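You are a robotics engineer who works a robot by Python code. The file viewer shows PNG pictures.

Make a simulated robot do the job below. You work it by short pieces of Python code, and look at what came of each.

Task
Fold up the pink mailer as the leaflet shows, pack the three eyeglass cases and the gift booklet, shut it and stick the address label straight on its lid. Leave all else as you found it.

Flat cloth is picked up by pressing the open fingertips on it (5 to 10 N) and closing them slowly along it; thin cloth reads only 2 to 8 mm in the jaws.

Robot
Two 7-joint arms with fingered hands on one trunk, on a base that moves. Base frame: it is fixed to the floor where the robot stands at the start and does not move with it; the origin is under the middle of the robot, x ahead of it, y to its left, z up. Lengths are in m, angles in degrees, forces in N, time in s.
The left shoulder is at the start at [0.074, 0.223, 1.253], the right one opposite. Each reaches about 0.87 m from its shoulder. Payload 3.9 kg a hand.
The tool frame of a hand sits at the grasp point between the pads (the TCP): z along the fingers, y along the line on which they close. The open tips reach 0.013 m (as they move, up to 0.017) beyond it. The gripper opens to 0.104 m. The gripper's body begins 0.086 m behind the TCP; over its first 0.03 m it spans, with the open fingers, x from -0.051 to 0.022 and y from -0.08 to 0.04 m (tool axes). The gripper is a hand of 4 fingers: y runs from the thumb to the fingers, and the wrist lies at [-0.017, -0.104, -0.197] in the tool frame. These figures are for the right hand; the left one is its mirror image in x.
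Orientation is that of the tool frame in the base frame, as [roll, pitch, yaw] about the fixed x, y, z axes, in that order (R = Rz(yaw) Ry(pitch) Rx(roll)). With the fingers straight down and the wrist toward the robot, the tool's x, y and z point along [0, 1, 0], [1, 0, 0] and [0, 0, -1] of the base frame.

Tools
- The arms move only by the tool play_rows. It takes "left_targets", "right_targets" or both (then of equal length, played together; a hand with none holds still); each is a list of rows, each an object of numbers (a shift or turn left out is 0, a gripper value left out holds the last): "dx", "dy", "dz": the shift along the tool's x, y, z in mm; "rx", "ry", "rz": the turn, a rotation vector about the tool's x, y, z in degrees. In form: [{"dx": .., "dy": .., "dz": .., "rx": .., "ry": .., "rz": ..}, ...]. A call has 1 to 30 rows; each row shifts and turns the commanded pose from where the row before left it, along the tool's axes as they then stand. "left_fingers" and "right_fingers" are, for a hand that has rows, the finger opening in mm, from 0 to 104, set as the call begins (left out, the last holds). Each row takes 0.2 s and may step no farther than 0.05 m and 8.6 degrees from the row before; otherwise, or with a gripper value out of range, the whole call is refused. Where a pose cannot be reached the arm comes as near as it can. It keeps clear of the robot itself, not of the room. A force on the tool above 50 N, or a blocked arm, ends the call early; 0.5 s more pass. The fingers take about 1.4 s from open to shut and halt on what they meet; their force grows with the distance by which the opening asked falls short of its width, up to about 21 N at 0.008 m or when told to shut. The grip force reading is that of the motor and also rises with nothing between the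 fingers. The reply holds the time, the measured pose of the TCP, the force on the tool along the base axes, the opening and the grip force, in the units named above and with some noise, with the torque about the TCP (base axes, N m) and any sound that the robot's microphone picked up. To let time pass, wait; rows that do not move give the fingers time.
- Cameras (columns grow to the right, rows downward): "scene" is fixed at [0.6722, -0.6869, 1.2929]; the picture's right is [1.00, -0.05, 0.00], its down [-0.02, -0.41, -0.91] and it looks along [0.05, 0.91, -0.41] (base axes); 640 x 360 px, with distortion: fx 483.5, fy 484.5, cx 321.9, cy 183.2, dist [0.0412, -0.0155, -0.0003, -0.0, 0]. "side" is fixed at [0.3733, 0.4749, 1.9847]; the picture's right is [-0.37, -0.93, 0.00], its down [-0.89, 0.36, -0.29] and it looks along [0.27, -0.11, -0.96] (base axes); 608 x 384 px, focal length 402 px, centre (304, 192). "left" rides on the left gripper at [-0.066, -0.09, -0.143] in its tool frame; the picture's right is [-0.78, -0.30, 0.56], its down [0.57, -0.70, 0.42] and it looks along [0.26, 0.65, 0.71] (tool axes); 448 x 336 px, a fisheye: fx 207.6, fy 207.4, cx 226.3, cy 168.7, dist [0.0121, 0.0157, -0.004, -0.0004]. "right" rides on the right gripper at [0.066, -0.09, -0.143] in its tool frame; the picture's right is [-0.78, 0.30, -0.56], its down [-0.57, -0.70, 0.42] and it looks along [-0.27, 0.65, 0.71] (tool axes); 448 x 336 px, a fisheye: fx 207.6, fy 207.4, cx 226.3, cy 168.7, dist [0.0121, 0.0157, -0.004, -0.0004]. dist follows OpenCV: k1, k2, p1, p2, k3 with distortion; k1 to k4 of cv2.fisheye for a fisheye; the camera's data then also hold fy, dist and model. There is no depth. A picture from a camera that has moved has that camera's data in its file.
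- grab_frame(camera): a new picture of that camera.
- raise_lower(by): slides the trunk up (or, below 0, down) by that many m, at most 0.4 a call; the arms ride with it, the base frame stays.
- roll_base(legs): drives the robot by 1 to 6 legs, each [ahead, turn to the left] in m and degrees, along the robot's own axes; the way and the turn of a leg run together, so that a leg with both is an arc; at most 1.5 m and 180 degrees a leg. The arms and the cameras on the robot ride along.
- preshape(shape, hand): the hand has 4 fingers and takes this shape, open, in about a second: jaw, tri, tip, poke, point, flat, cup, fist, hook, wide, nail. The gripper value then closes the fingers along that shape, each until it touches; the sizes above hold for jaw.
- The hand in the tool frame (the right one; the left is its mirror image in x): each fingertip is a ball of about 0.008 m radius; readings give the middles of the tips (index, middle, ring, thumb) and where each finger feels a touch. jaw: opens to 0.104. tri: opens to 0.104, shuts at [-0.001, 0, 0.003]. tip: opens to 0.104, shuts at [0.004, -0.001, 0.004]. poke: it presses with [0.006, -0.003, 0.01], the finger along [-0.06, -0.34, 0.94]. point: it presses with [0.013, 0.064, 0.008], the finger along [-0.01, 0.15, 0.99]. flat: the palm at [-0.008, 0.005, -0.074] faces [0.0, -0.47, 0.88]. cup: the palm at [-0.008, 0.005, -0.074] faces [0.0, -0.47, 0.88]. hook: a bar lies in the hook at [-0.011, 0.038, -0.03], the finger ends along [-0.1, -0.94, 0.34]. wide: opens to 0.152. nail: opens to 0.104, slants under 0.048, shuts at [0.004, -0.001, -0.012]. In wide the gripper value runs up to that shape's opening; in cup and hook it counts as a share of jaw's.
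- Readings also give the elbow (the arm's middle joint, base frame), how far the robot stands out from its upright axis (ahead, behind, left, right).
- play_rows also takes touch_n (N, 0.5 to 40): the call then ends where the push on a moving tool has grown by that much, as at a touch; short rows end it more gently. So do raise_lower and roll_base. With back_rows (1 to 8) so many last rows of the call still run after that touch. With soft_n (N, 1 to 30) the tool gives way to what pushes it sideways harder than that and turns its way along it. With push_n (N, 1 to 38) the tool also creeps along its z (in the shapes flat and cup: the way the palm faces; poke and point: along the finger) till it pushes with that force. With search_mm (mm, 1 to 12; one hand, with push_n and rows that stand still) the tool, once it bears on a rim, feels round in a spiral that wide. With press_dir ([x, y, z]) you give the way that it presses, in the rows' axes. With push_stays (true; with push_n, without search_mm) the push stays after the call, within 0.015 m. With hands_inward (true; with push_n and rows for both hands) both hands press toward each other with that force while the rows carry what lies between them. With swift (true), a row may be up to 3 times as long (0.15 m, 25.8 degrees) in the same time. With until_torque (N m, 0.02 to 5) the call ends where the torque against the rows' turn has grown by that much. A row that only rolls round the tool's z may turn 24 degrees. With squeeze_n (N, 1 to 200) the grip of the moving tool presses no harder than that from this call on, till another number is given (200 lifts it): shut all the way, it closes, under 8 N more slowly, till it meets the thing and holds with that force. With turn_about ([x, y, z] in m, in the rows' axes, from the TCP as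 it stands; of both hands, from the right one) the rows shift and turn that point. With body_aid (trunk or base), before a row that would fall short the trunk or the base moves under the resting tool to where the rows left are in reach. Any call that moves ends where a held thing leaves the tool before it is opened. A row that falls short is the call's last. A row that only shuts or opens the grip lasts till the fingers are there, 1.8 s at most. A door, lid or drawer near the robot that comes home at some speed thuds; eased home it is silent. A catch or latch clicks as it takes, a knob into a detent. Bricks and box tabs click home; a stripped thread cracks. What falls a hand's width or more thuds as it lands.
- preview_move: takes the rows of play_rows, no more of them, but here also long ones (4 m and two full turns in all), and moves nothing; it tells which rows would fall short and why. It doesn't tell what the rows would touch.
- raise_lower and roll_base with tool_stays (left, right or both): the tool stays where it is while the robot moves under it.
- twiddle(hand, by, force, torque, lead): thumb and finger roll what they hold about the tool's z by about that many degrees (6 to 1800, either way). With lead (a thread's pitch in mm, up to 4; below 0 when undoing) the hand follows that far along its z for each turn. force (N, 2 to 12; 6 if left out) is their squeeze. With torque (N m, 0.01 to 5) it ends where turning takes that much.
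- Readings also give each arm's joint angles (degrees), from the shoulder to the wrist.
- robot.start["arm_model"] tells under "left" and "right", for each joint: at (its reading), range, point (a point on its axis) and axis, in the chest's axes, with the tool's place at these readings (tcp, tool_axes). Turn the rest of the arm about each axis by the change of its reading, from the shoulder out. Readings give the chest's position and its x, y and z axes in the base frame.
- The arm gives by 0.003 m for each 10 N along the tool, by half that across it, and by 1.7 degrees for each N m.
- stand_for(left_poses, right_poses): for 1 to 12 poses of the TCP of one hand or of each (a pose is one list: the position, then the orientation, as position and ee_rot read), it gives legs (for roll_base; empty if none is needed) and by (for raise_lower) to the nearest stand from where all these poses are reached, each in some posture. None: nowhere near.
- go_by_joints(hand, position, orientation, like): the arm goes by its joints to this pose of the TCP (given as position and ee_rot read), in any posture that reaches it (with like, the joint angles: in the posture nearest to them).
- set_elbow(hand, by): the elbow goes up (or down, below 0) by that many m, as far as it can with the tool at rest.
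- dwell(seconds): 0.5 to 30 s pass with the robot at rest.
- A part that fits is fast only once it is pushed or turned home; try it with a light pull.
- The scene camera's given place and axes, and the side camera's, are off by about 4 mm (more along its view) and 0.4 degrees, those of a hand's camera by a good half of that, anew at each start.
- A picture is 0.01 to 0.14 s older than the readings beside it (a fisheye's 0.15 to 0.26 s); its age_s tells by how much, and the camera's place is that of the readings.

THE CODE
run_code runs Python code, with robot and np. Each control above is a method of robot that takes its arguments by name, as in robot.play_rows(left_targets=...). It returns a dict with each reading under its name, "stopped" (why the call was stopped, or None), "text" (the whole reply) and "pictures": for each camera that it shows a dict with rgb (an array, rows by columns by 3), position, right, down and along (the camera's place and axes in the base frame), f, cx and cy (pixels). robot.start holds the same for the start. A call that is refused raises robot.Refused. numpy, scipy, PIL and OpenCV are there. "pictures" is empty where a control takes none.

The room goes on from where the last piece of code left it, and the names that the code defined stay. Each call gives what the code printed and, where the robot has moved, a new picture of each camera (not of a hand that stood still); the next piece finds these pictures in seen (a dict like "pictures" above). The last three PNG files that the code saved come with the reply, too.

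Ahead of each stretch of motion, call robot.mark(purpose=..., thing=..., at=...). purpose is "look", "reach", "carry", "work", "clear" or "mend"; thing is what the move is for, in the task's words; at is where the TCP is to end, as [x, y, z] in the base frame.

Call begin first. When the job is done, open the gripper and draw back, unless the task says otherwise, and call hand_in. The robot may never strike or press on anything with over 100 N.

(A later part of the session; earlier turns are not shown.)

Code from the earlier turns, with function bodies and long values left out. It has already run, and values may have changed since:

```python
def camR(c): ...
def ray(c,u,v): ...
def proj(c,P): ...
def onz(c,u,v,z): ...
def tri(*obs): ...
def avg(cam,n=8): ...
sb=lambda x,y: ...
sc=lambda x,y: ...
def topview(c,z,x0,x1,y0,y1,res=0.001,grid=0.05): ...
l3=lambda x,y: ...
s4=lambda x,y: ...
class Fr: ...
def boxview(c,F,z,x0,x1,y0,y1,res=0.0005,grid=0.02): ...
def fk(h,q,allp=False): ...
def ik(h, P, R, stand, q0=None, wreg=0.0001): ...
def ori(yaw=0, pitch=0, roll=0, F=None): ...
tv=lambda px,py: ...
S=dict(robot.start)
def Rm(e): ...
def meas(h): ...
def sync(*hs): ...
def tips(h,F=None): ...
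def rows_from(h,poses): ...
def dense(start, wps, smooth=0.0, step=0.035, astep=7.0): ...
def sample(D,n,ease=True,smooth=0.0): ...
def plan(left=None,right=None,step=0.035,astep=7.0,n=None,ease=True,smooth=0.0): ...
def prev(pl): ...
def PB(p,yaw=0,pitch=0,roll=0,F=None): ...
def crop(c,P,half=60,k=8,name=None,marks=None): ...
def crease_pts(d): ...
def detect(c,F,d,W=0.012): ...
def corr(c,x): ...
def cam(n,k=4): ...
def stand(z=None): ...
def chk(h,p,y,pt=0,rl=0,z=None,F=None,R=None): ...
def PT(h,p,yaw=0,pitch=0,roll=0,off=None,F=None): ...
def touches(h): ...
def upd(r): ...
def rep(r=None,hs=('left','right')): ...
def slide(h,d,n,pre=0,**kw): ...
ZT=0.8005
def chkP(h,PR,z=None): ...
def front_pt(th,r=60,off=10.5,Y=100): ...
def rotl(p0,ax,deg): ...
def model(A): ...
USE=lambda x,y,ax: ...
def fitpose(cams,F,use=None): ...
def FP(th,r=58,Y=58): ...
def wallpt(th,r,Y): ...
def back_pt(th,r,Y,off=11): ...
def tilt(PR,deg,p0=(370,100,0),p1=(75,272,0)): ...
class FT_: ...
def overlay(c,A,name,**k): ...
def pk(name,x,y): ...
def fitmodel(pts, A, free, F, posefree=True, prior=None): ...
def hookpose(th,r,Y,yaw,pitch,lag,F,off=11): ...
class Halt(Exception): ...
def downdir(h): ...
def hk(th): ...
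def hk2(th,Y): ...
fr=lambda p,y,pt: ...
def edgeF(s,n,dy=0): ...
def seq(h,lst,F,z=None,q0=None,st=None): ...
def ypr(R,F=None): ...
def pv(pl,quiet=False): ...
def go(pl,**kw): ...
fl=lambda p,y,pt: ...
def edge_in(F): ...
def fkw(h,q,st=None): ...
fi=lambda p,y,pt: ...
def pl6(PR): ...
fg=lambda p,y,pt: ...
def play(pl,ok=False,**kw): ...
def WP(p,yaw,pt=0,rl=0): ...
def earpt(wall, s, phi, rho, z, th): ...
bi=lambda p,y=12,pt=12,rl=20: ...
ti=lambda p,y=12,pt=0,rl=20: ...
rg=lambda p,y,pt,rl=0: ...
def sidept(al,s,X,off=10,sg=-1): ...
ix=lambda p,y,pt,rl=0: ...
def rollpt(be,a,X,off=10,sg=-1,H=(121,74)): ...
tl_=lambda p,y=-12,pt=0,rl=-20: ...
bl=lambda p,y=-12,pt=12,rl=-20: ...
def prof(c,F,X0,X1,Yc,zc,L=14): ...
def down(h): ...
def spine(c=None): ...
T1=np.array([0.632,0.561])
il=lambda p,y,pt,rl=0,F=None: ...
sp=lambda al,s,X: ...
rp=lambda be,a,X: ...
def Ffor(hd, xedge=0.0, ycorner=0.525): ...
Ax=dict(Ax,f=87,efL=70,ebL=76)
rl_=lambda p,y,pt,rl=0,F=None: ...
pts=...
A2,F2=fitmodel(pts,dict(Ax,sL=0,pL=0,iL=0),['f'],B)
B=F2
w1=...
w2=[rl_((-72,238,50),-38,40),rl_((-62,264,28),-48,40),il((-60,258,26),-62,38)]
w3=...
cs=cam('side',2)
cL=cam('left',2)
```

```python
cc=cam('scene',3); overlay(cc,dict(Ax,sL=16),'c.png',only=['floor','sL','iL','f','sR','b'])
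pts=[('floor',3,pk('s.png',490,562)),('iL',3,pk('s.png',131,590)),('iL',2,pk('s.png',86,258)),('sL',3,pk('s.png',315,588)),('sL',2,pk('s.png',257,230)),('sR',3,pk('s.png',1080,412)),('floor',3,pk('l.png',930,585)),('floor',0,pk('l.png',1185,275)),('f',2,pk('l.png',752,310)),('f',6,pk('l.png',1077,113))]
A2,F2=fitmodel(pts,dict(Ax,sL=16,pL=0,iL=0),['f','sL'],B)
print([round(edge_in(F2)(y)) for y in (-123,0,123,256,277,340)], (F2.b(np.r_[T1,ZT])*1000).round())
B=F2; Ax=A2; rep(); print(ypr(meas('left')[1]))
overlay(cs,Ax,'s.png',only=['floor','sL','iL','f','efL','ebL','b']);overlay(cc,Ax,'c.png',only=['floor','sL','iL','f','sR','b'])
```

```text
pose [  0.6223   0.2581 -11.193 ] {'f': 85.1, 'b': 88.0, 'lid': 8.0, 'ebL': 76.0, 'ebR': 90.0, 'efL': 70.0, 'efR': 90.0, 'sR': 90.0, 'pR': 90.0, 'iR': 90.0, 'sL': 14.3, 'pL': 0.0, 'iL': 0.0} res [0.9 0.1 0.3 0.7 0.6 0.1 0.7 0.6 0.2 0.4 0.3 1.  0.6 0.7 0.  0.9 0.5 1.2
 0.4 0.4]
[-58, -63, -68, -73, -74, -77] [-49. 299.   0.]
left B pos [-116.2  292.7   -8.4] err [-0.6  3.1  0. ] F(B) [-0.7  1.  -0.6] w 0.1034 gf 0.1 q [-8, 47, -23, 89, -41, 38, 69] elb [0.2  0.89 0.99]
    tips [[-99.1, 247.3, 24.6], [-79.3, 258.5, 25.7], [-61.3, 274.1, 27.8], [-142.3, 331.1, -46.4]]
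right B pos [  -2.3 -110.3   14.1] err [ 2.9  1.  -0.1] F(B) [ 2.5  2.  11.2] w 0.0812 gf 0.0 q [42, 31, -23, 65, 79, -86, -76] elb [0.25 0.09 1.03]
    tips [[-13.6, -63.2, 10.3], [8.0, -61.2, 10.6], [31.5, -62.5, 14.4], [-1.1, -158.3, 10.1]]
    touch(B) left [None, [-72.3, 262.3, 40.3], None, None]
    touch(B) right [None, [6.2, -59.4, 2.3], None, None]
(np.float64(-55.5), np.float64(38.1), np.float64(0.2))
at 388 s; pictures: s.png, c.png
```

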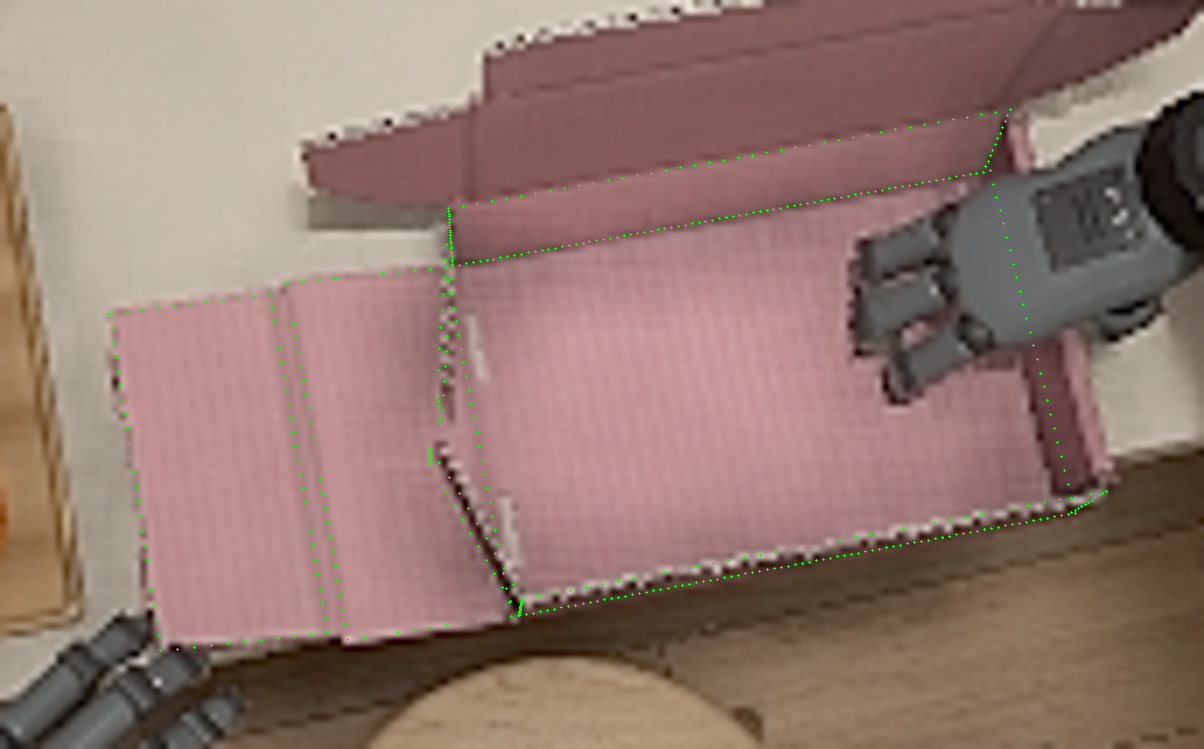

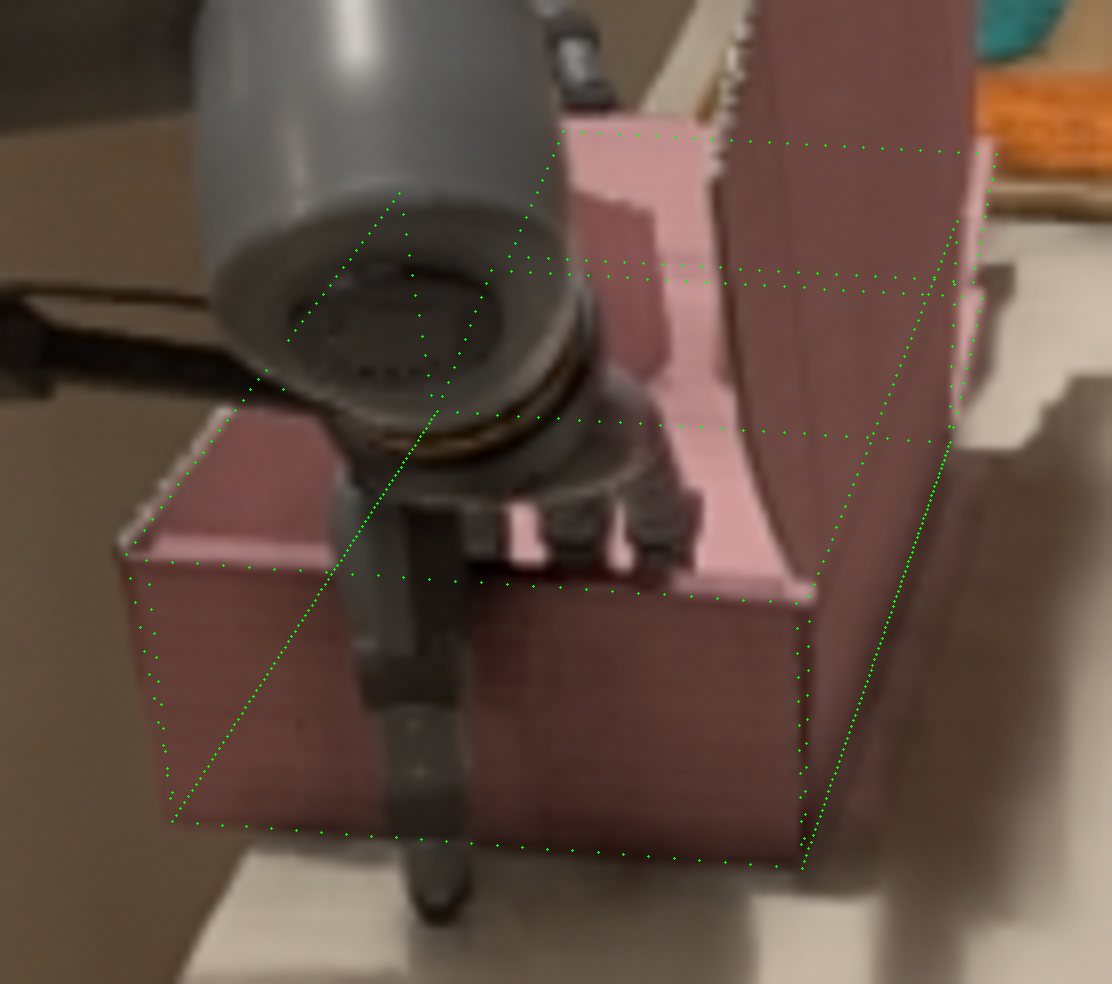

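```python
sync()
y_,p_,r_=ypr(meas('right')[1]); tm=tips('right',B)[1]*1000
offm=np.array(S['right_fingertips'][1])
wr=[PT('right',tm+[0,0,-3],y_,p_-3,r_,offm)]
w0=[rl_((-66,276,24),-63,43),rl_((-65,266,18),-72,50),rl_((-64,252,18),-75,52)]
w1=[rl_(sp(20,135,-64),-75,51),rl_(sp(35,135,-64),-75,45),rl_(sp(50,135,-64),-75,38),rl_(sp(65,134,-64),-76,30),rl_(sp(78,132,-64),-77,24),rl_(sp(89,130,-64),-78,20)]
if pv(plan(left=w0+w1,step=0.03)):
    robot.mark(purpose='mend',thing='left side wall of the mailer',at=w0[-1][0].tolist())
    r=go(plan(left=w0,right=wr,step=0.012,astep=5,ease=False),hold=1)
    cs=cam('side',2); overlay(cs,Ax,'s.png',only=['floor','sL','iL','f']); cL=cam('left',2); overlay(cL,Ax,'l.png',only=['floor','sL','iL','f'])
```

```text
11 rows; every row is in reach
t 389.5 stopped: None
  | right_touch: [-, [-0.0088, 0.0477, 0.0137], -, -]
  | left joints allow a turn about the tool's z of: [360.0, -270.0]
  | right joints allow a turn about the tool's z of: [220.0, -30.0]
left B pos [-107.7  277.7  -28.4] err [-0.3 -0.9  0.9] F(B) [-0.   0.1 -0.4] w 0.1034 gf 0.0 q [10, 38, -30, 58, -32, 72, 55] elb [0.27 0.83 0.97]
    tips [[-109.1, 238.1, 14.8], [-86.8, 242.2, 16.2], [-64.7, 251.2, 17.6], [-116.9, 312.7, -76.3]]
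right B pos [  -2.4 -108.4   17.8] err [-0.   1.7  4.1] F(B) [ 1.3  2.4 17.7] w 0.0807 gf 0.0 q [42, 32, -24, 66, 77, -86, -75] elb [0.25 0.09 1.03]
    tips [[-14.1, -61.5, 12.0], [7.2, -60.1, 13.5], [31.1, -60.3, 16.2], [-0.7, -156.5, 15.8]]
    touch(B) right [None, [5.7, -60.9, 2.8], None, None]
at 390 s; pictures: scene, left, side, s.png, l.png
```

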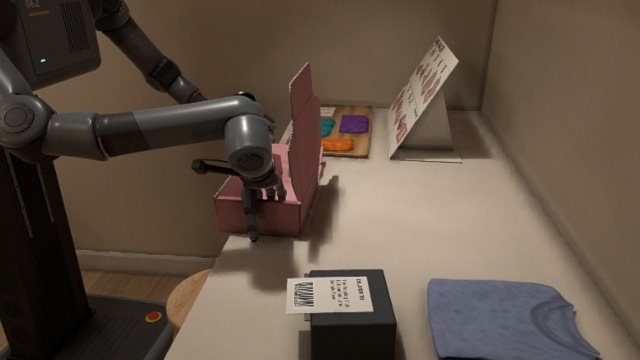

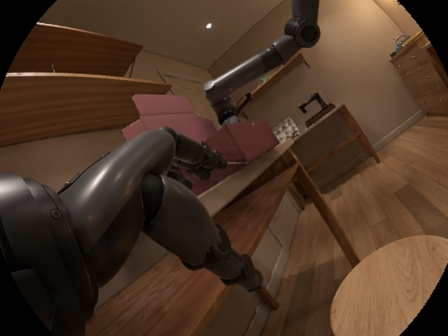

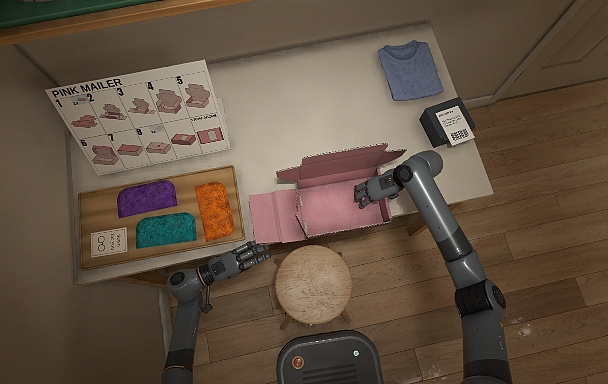

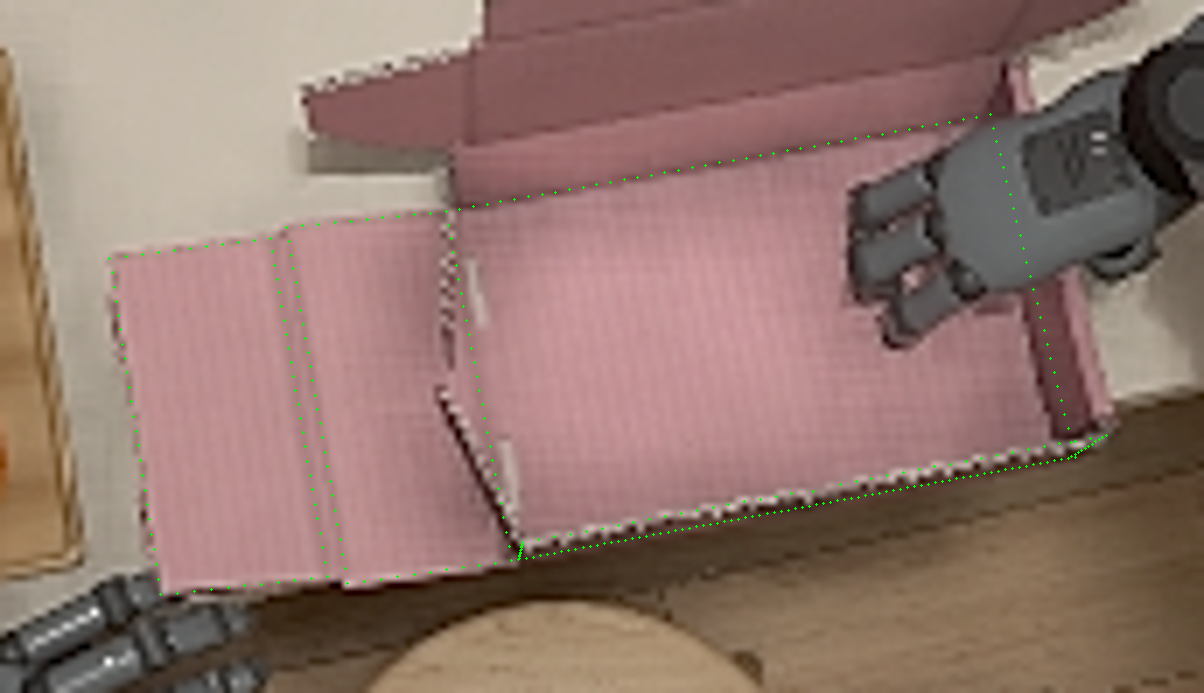

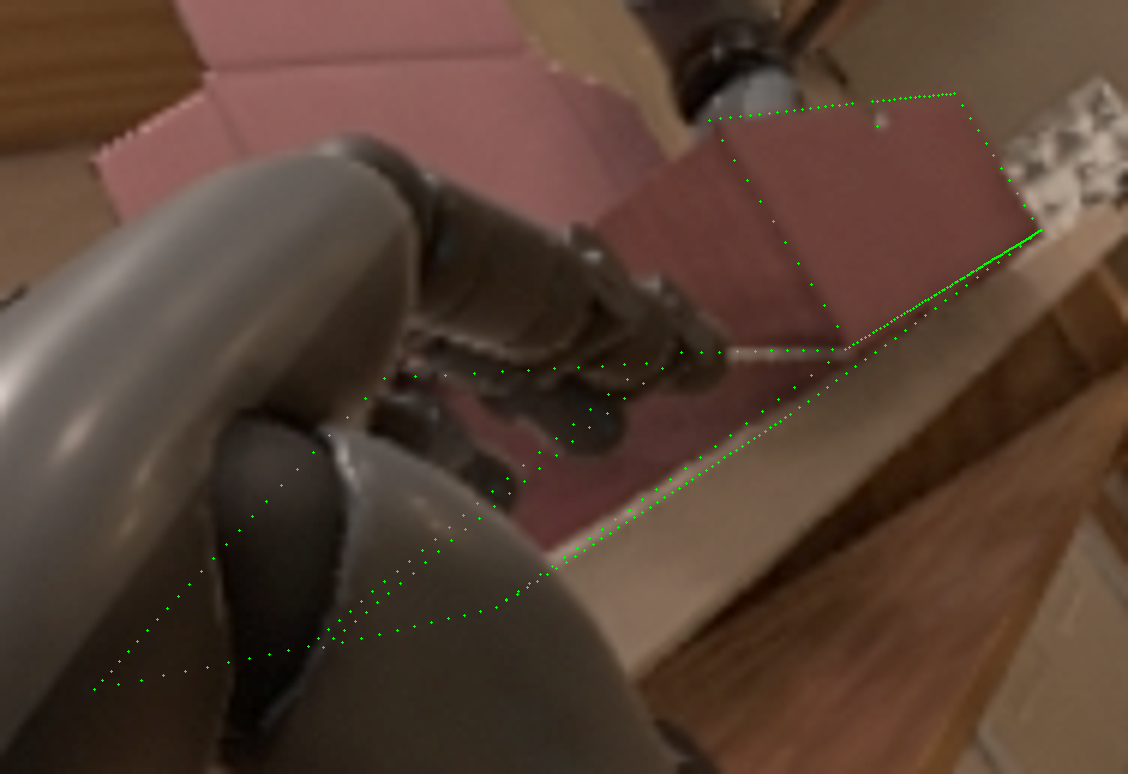

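```python
robot.mark(purpose='work',thing='left side wall of the mailer',at=w1[-1][0].tolist())
r=go(plan(left=w1,step=0.016,ease=False),hold=1)
cs=cam('side',2); overlay(cs,dict(Ax,sL=88),'s.png',only=['floor','sL','iL','f','b']); cL=cam('left',2); overlay(cL,dict(Ax,sL=88),'l.png',only=['floor','sL','iL','f'])
```

```text
t 392.4 stopped: None
  | right_touch: [-, [-0.0086, 0.0497, 0.0135], -, -]
  | left joints allow a turn about the tool's z of: [360.0, -30.0]
left B pos [-111.1  180.   111.1] err [-1.2 -3.1  0.3] F(B) [ 0.2  0.4 -0.4] w 0.1035 gf 0.0 q [30, 63, -46, 99, -61, 43, 112] elb [0.35 0.89 1.08]
    tips [[-111.3, 123.8, 127.9], [-88.7, 126.2, 128.2], [-65.0, 131.7, 131.8], [-122.3, 234.8, 89.4]]
at 392 s; pictures: scene, left, side, s.png, l.png
```

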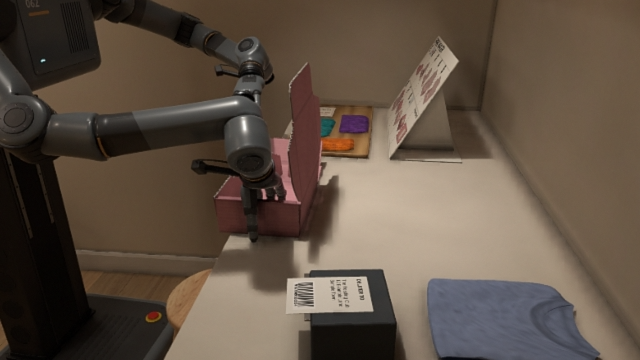

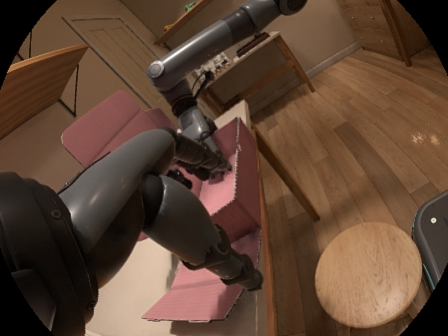

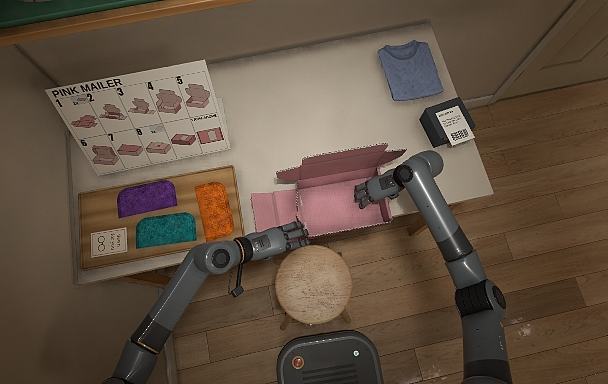

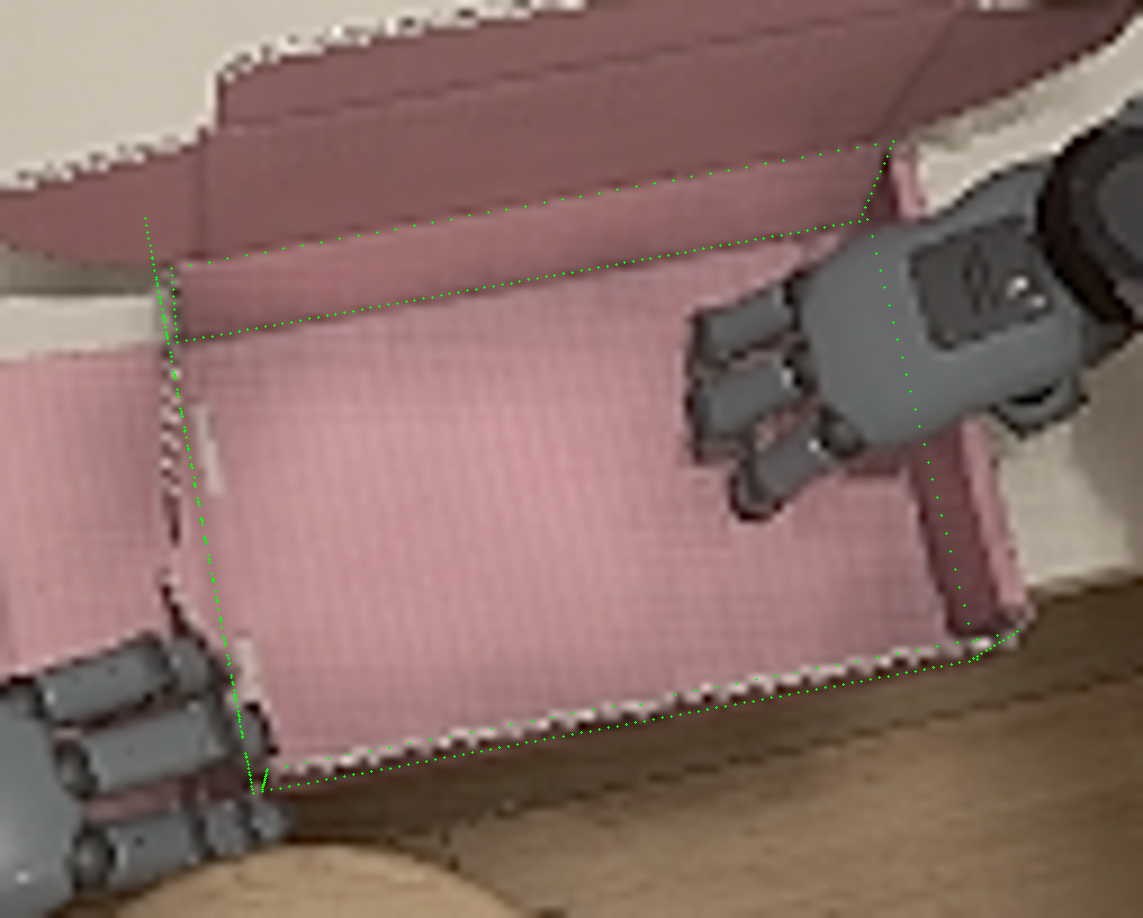

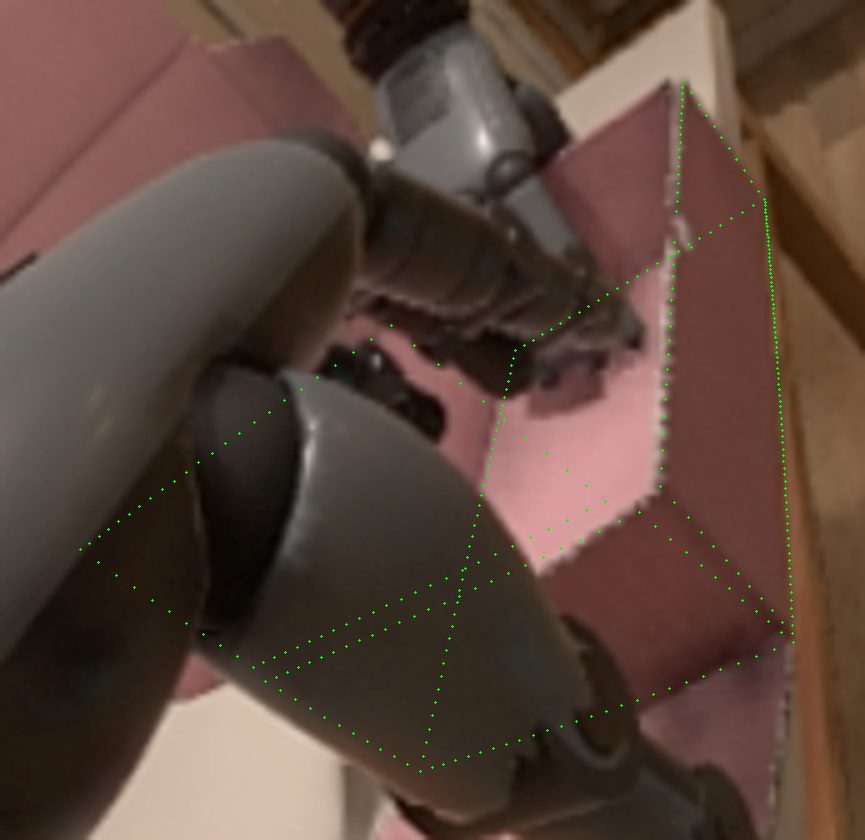

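```python
cs=cam('side',4); cc=cam('scene',4); cL=cam('left',4)
Ax=dict(Ax,sL=24)
overlay(cs,Ax,'s.png',only=['sL','iL','ebL']); overlay(cL,Ax,'l.png',only=['sL','iL']); overlay(cc,Ax,'c.png',only=['sL','iL'])
```

```text
at 392 s; pictures: s.png, l.png, c.png
```

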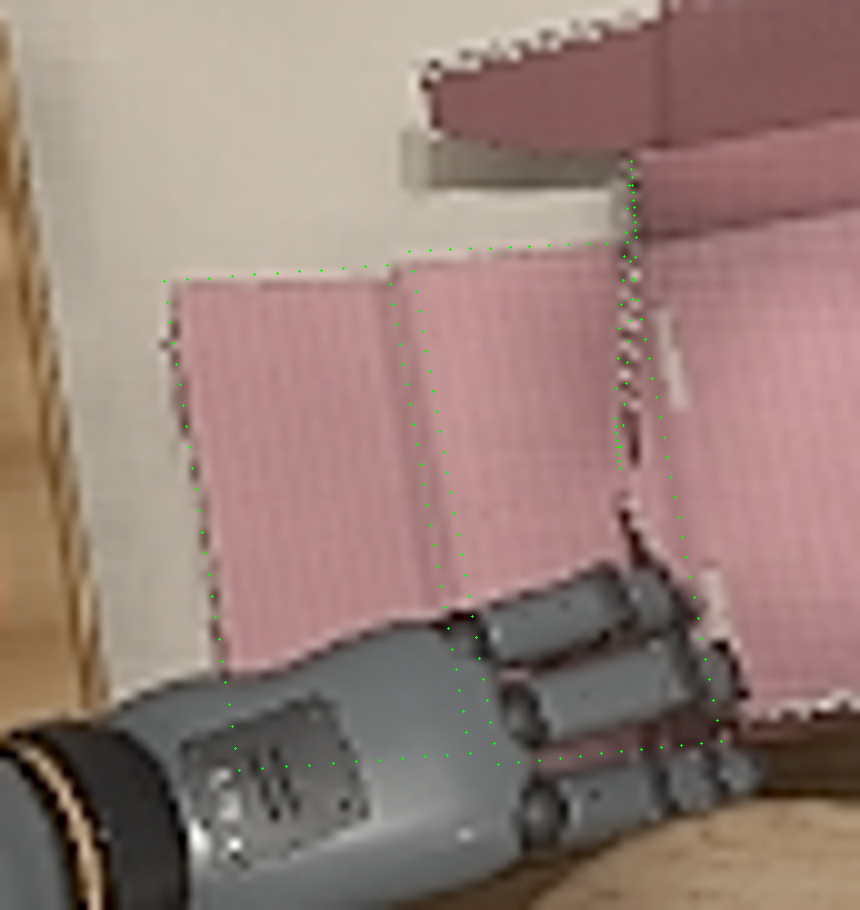

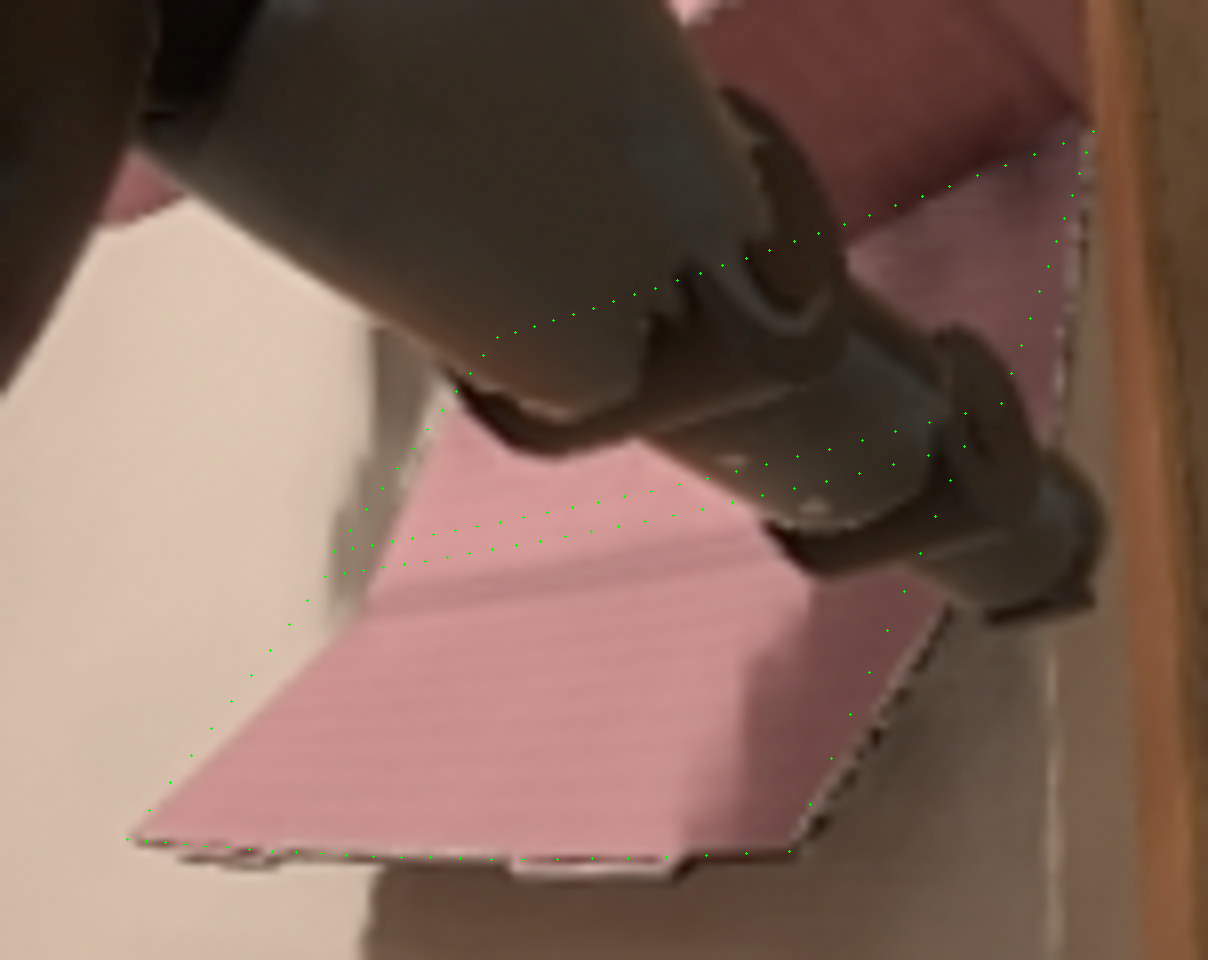

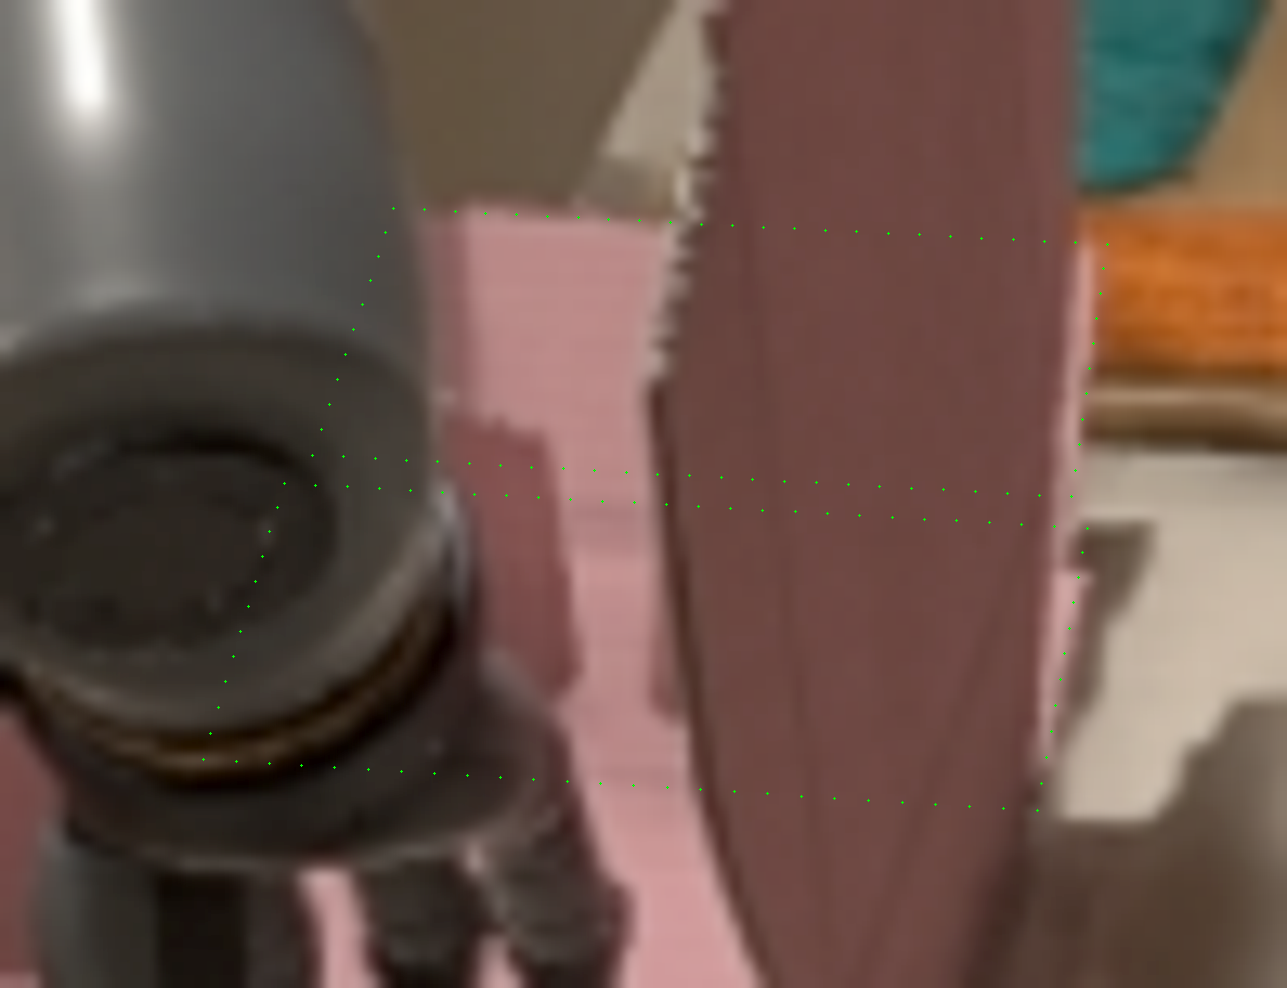

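```python
sync('left'); Ax=dict(Ax,sL=15,pL=9,iL=9,efL=73,ebL=78)
sp=lambda al,s,X,off=10: sidept(al,s,X,off,sg=1)
w0=[il((-150,165,92),-56,40),il((-135,215,25),-32,61),il((-102,216,13),-25,68),il((-68,209,12.5),-25,68)]
w1=[il(sp(25,81,-66,13),-25,66),il(sp(40,76,-66,12),-32,58),il(sp(55,72,-66,11),-42,48),il(sp(70,68,-65,10),-52,38),il(sp(86,66,-64,10),-60,30)]
if pv(plan(left=w0+w1,step=0.03)):
    robot.mark(purpose='mend',thing='left side wall of the mailer',at=w0[-1][0].tolist())
    r=go(plan(left=w0,step=0.028,smooth=0.5),hold=1)
    cs=cam('side',2); overlay(cs,Ax,'s.png',only=['floor','sL','iL','f']); cL=cam('left',2); overlay(cL,Ax,'l.png',only=['sL','iL','efL'])
```

```text
21 rows; every row is in reach
t 395.4 stopped: None
  | right_touch: [-, [-0.0087, 0.0482, 0.0124], -, -]
  | left joints allow a turn about the tool's z of: [210.0, -30.0]
left B pos [-85.3 231.6 -43. ] err [-0.9  1.7 -2. ] F(B) [-0.6  0.4  0.1] w 0.1035 gf 0.0 q [-14, 7, -18, 77, -10, 44, 12] elb [0.12 0.72 0.91]
    tips [[-67.9, 211.0, 9.1], [-57.2, 231.0, 10.8], [-49.7, 254.3, 12.7], [-104.8, 240.5, -99.0]]
at 395 s; pictures: scene, left, side, s.png, l.png
```

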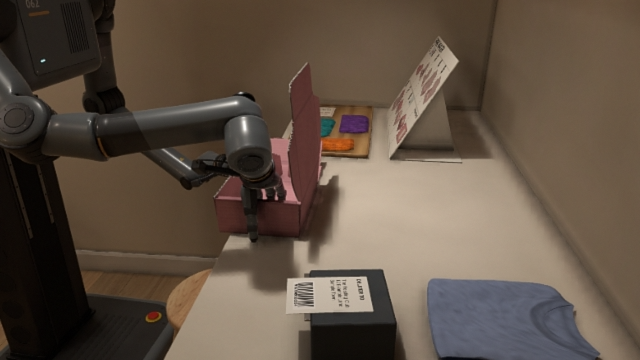

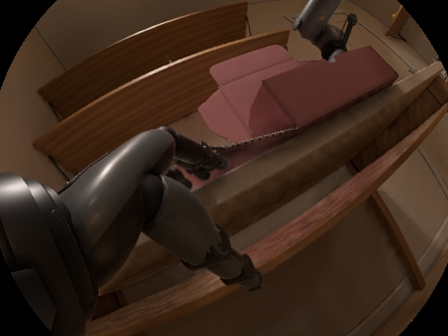

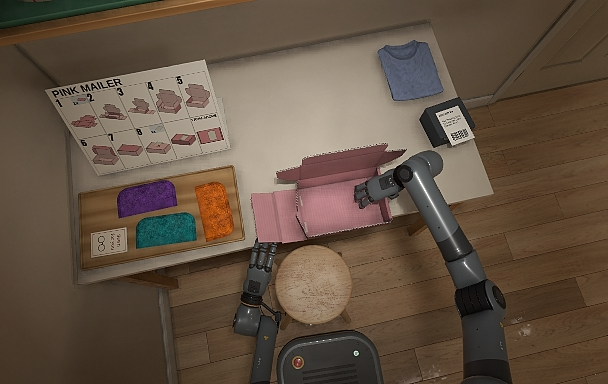

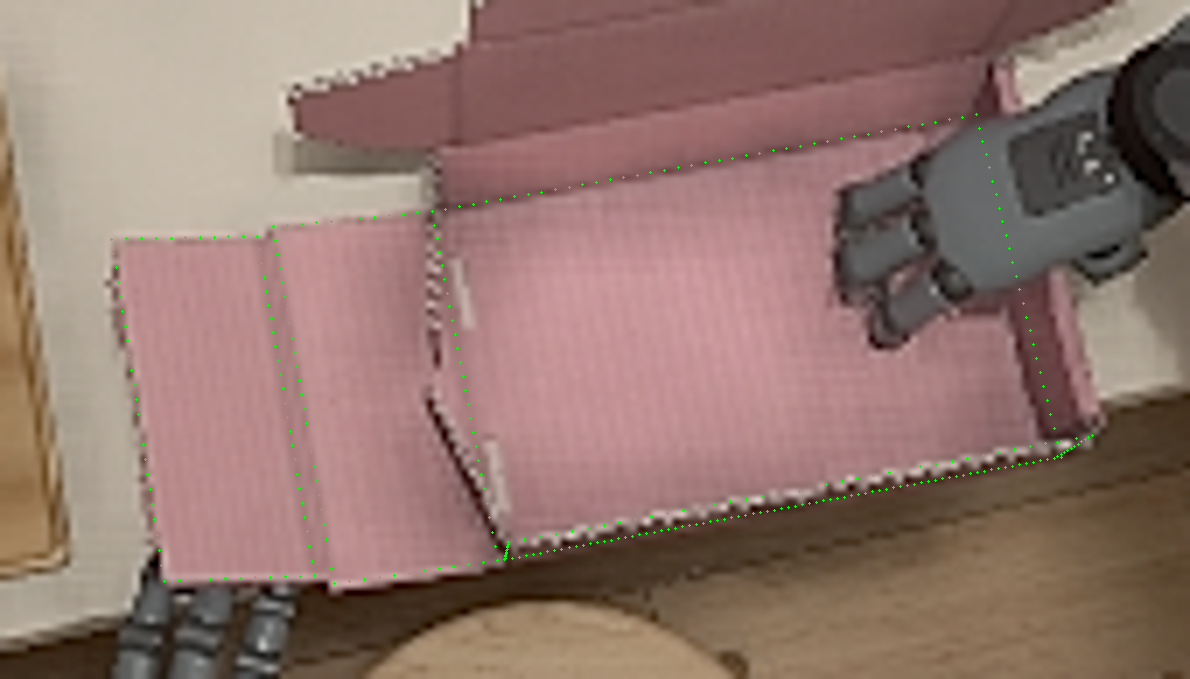

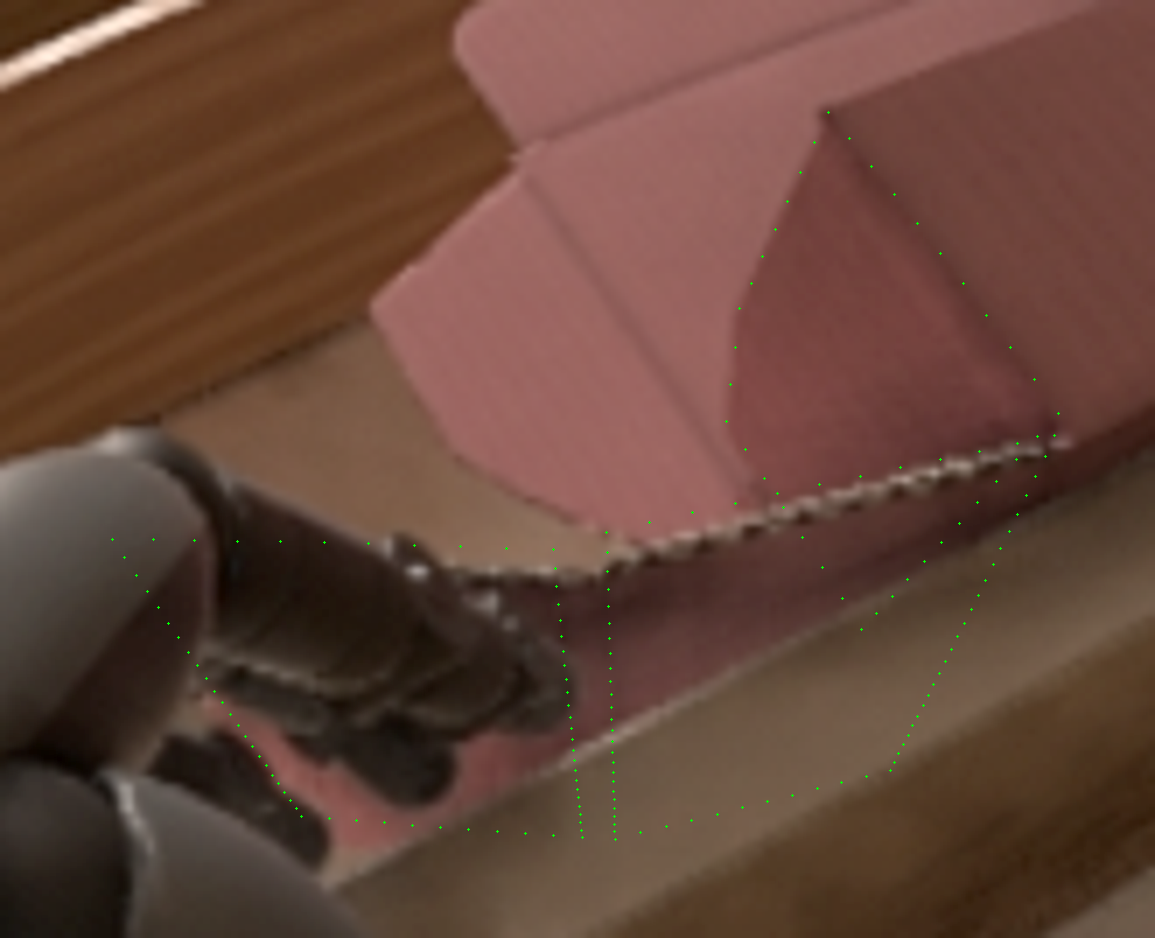

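```python
sync('left')
w1=[il((-65,203,13),-25,68),il(sp(25,74,-64,13),-25,66),il(sp(42,71,-64,12),-32,58)]
w2=[il(sp(55,69,-64,11),-42,48),il(sp(70,67,-63,10),-52,38),il(sp(86,66,-62,10),-60,30)]
robot.mark(purpose='work',thing='left side wall of the mailer',at=w2[-1][0].tolist())
r=go(plan(left=w1,step=0.008,astep=4,ease=False),hold=1); rep(None,('right',))
Ax=dict(Ax,sL=42)
cs=cam('side',2); overlay(cs,Ax,'s.png',only=['floor','sL','iL','f']); cL=cam('left',2); overlay(cL,Ax,'l.png',only=['sL','iL','efL','f'])
```

```text
t 397.3 stopped: None
  | left_touch: [[-0.017, 0.0624, -0.0009], -, -, -]
  | right_touch: [-, [-0.0088, 0.0463, 0.0117], -, -]
  | left joints allow a turn about the tool's z of: [290.0, -30.0]
left B pos [-86.3 212.7  -9.1] err [-0.9  1.5 -0.6] F(B) [-1.1  3.9 -3.9] w 0.103 gf 0.0 q [-15, 18, -25, 92, -10, 24, 20] elb [0.13 0.78 0.92]
    tips [[-64.1, 185.6, 37.9], [-50.8, 203.9, 39.4], [-40.1, 225.9, 41.7], [-112.6, 229.0, -60.5]]
    touch(B) left [[-67.5, 181.3, 44.2], None, None, None]
right B pos [  -2.9 -108.1   19.2] err [-0.6  2.   5.5] F(B) [-0.6  0.5 19.4] w 0.0796 gf 0.0 q [42, 32, -24, 66, 78, -87, -75] elb [0.25 0.09 1.03]
    tips [[-14.7, -61.3, 13.5], [7.4, -61.7, 14.0], [30.4, -59.9, 17.7], [-1.2, -156.2, 17.2]]
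    touch(B) right [None, [5.0, -61.9, 6.4], None, None]
at 397 s; pictures: scene, left, side, s.png, l.png
```

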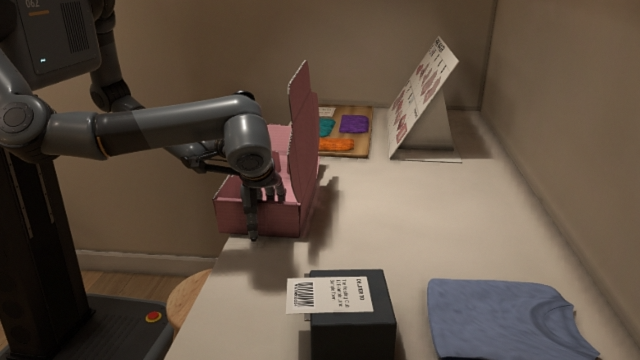

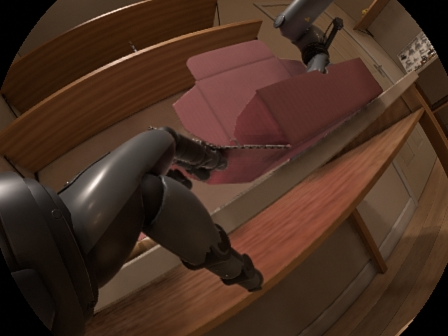

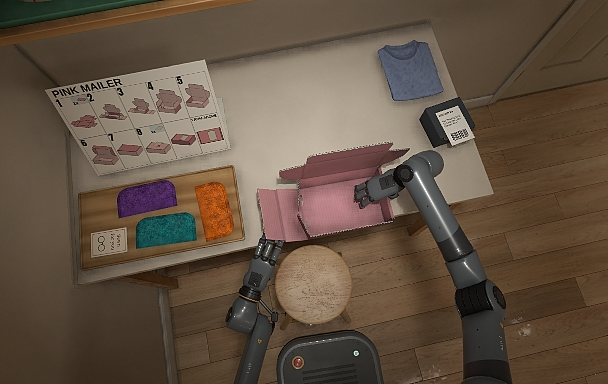

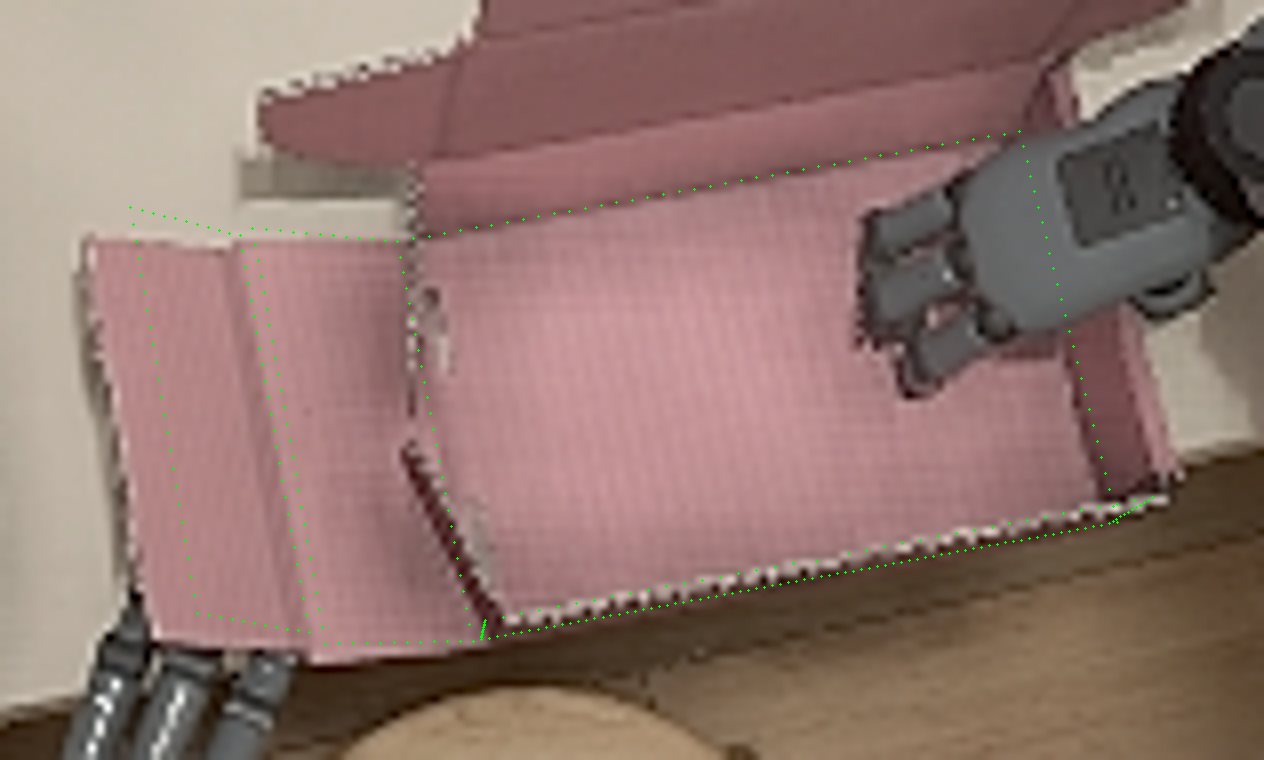

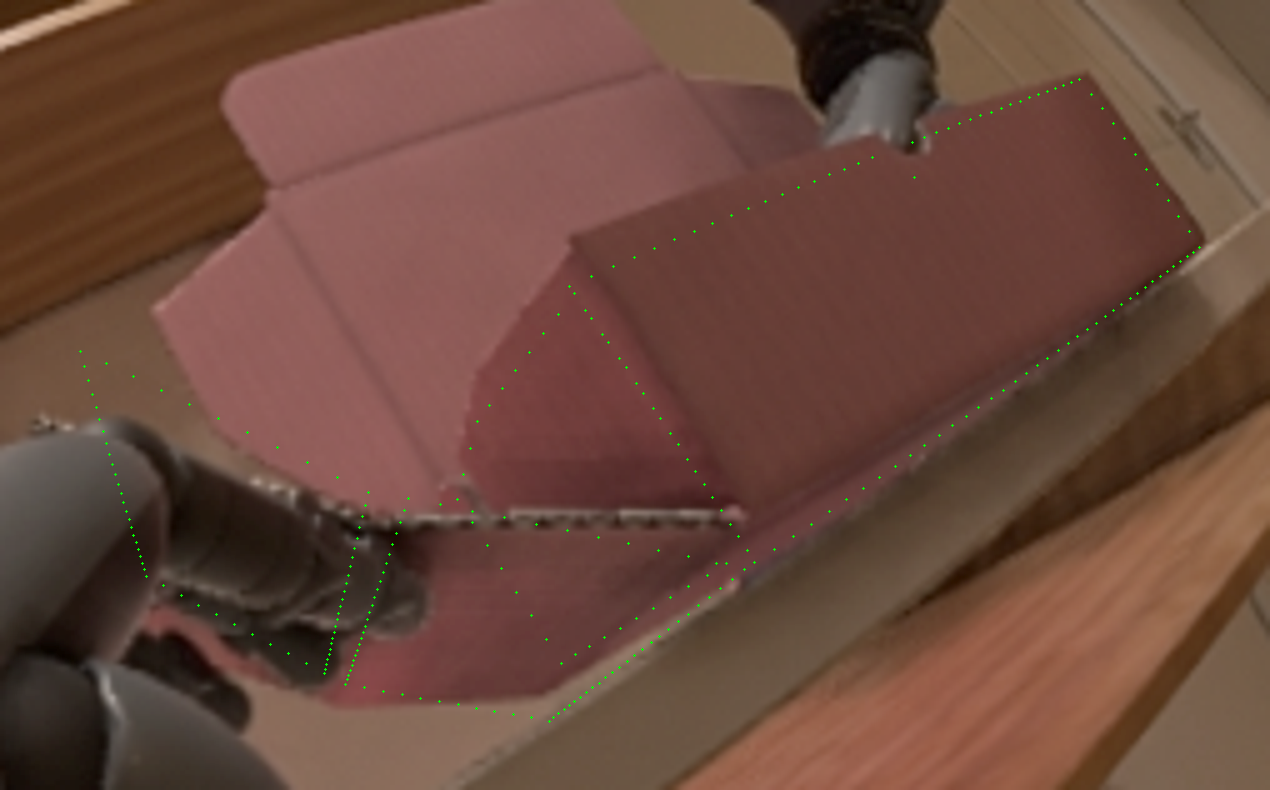

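```python
wr=[PB((-5,-106,55),91,0),PB((-8,-96,102),90,0),PB((-14,-20,110),88,6),PB((-16,85,92),88,18),PB((-16,102,70),88,20),PB((-16,102,36),88,20)]
if pv(plan(right=wr,step=0.035)):
    robot.mark(purpose='mend',thing='left ears of the mailer',at=wr[-1][0].tolist())
    r=go(plan(left=[il(sp(21,74,-64,13),-25,66)],n=3,ease=False),show=False)
    r=go(plan(right=wr[:-1],step=0.032,smooth=0.5),rf=104); rep(None,('left',))
    Ax=dict(Ax,sL=20)
    cs=cam('side',3); overlay(cs,Ax,'s.png',only=['floor','sL','iL','f','efL','ebL']); cR=cam('right',3); overlay(cR,Ax,'r.png',only=['sL','efL','ebL','f']); cL=cam('left',2); overlay(cL,Ax,'l.png',only=['sL','iL','efL','f'])
```

```text
11 rows; every row is in reach
t 401.6 stopped: None
  | right joints allow a turn about the tool's z of: [120.0, -50.0]
right B pos [-18.3 101.9  62.7] err [-2.3 -0.1 -7.3] F(B) [-0.   0.1 -0.2] w 0.1032 gf 0.3 q [39, 17, -23, 77, 80, -76, -60] elb [0.25 0.16 1.  ]
    tips [[-29.2, 155.7, 77.1], [-5.1, 159.6, 77.6], [18.7, 156.1, 80.4], [-19.9, 45.4, 42.2]]
left B pos [-78.7 217.4 -35.8] err [ 3.5 -1.   0.9] F(B) [-0.4 -0.4 -0.1] w 0.1043 gf 0.1 q [-14, 8, -20, 80, -7, 38, 10] elb [0.12 0.73 0.91]
    tips [[-59.2, 195.4, 16.6], [-48.8, 215.8, 17.1], [-41.2, 239.1, 19.2], [-99.9, 227.4, -91.0]]
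at 402 s; pictures: scene, right, left, side, s.png, r.png, l.png
```

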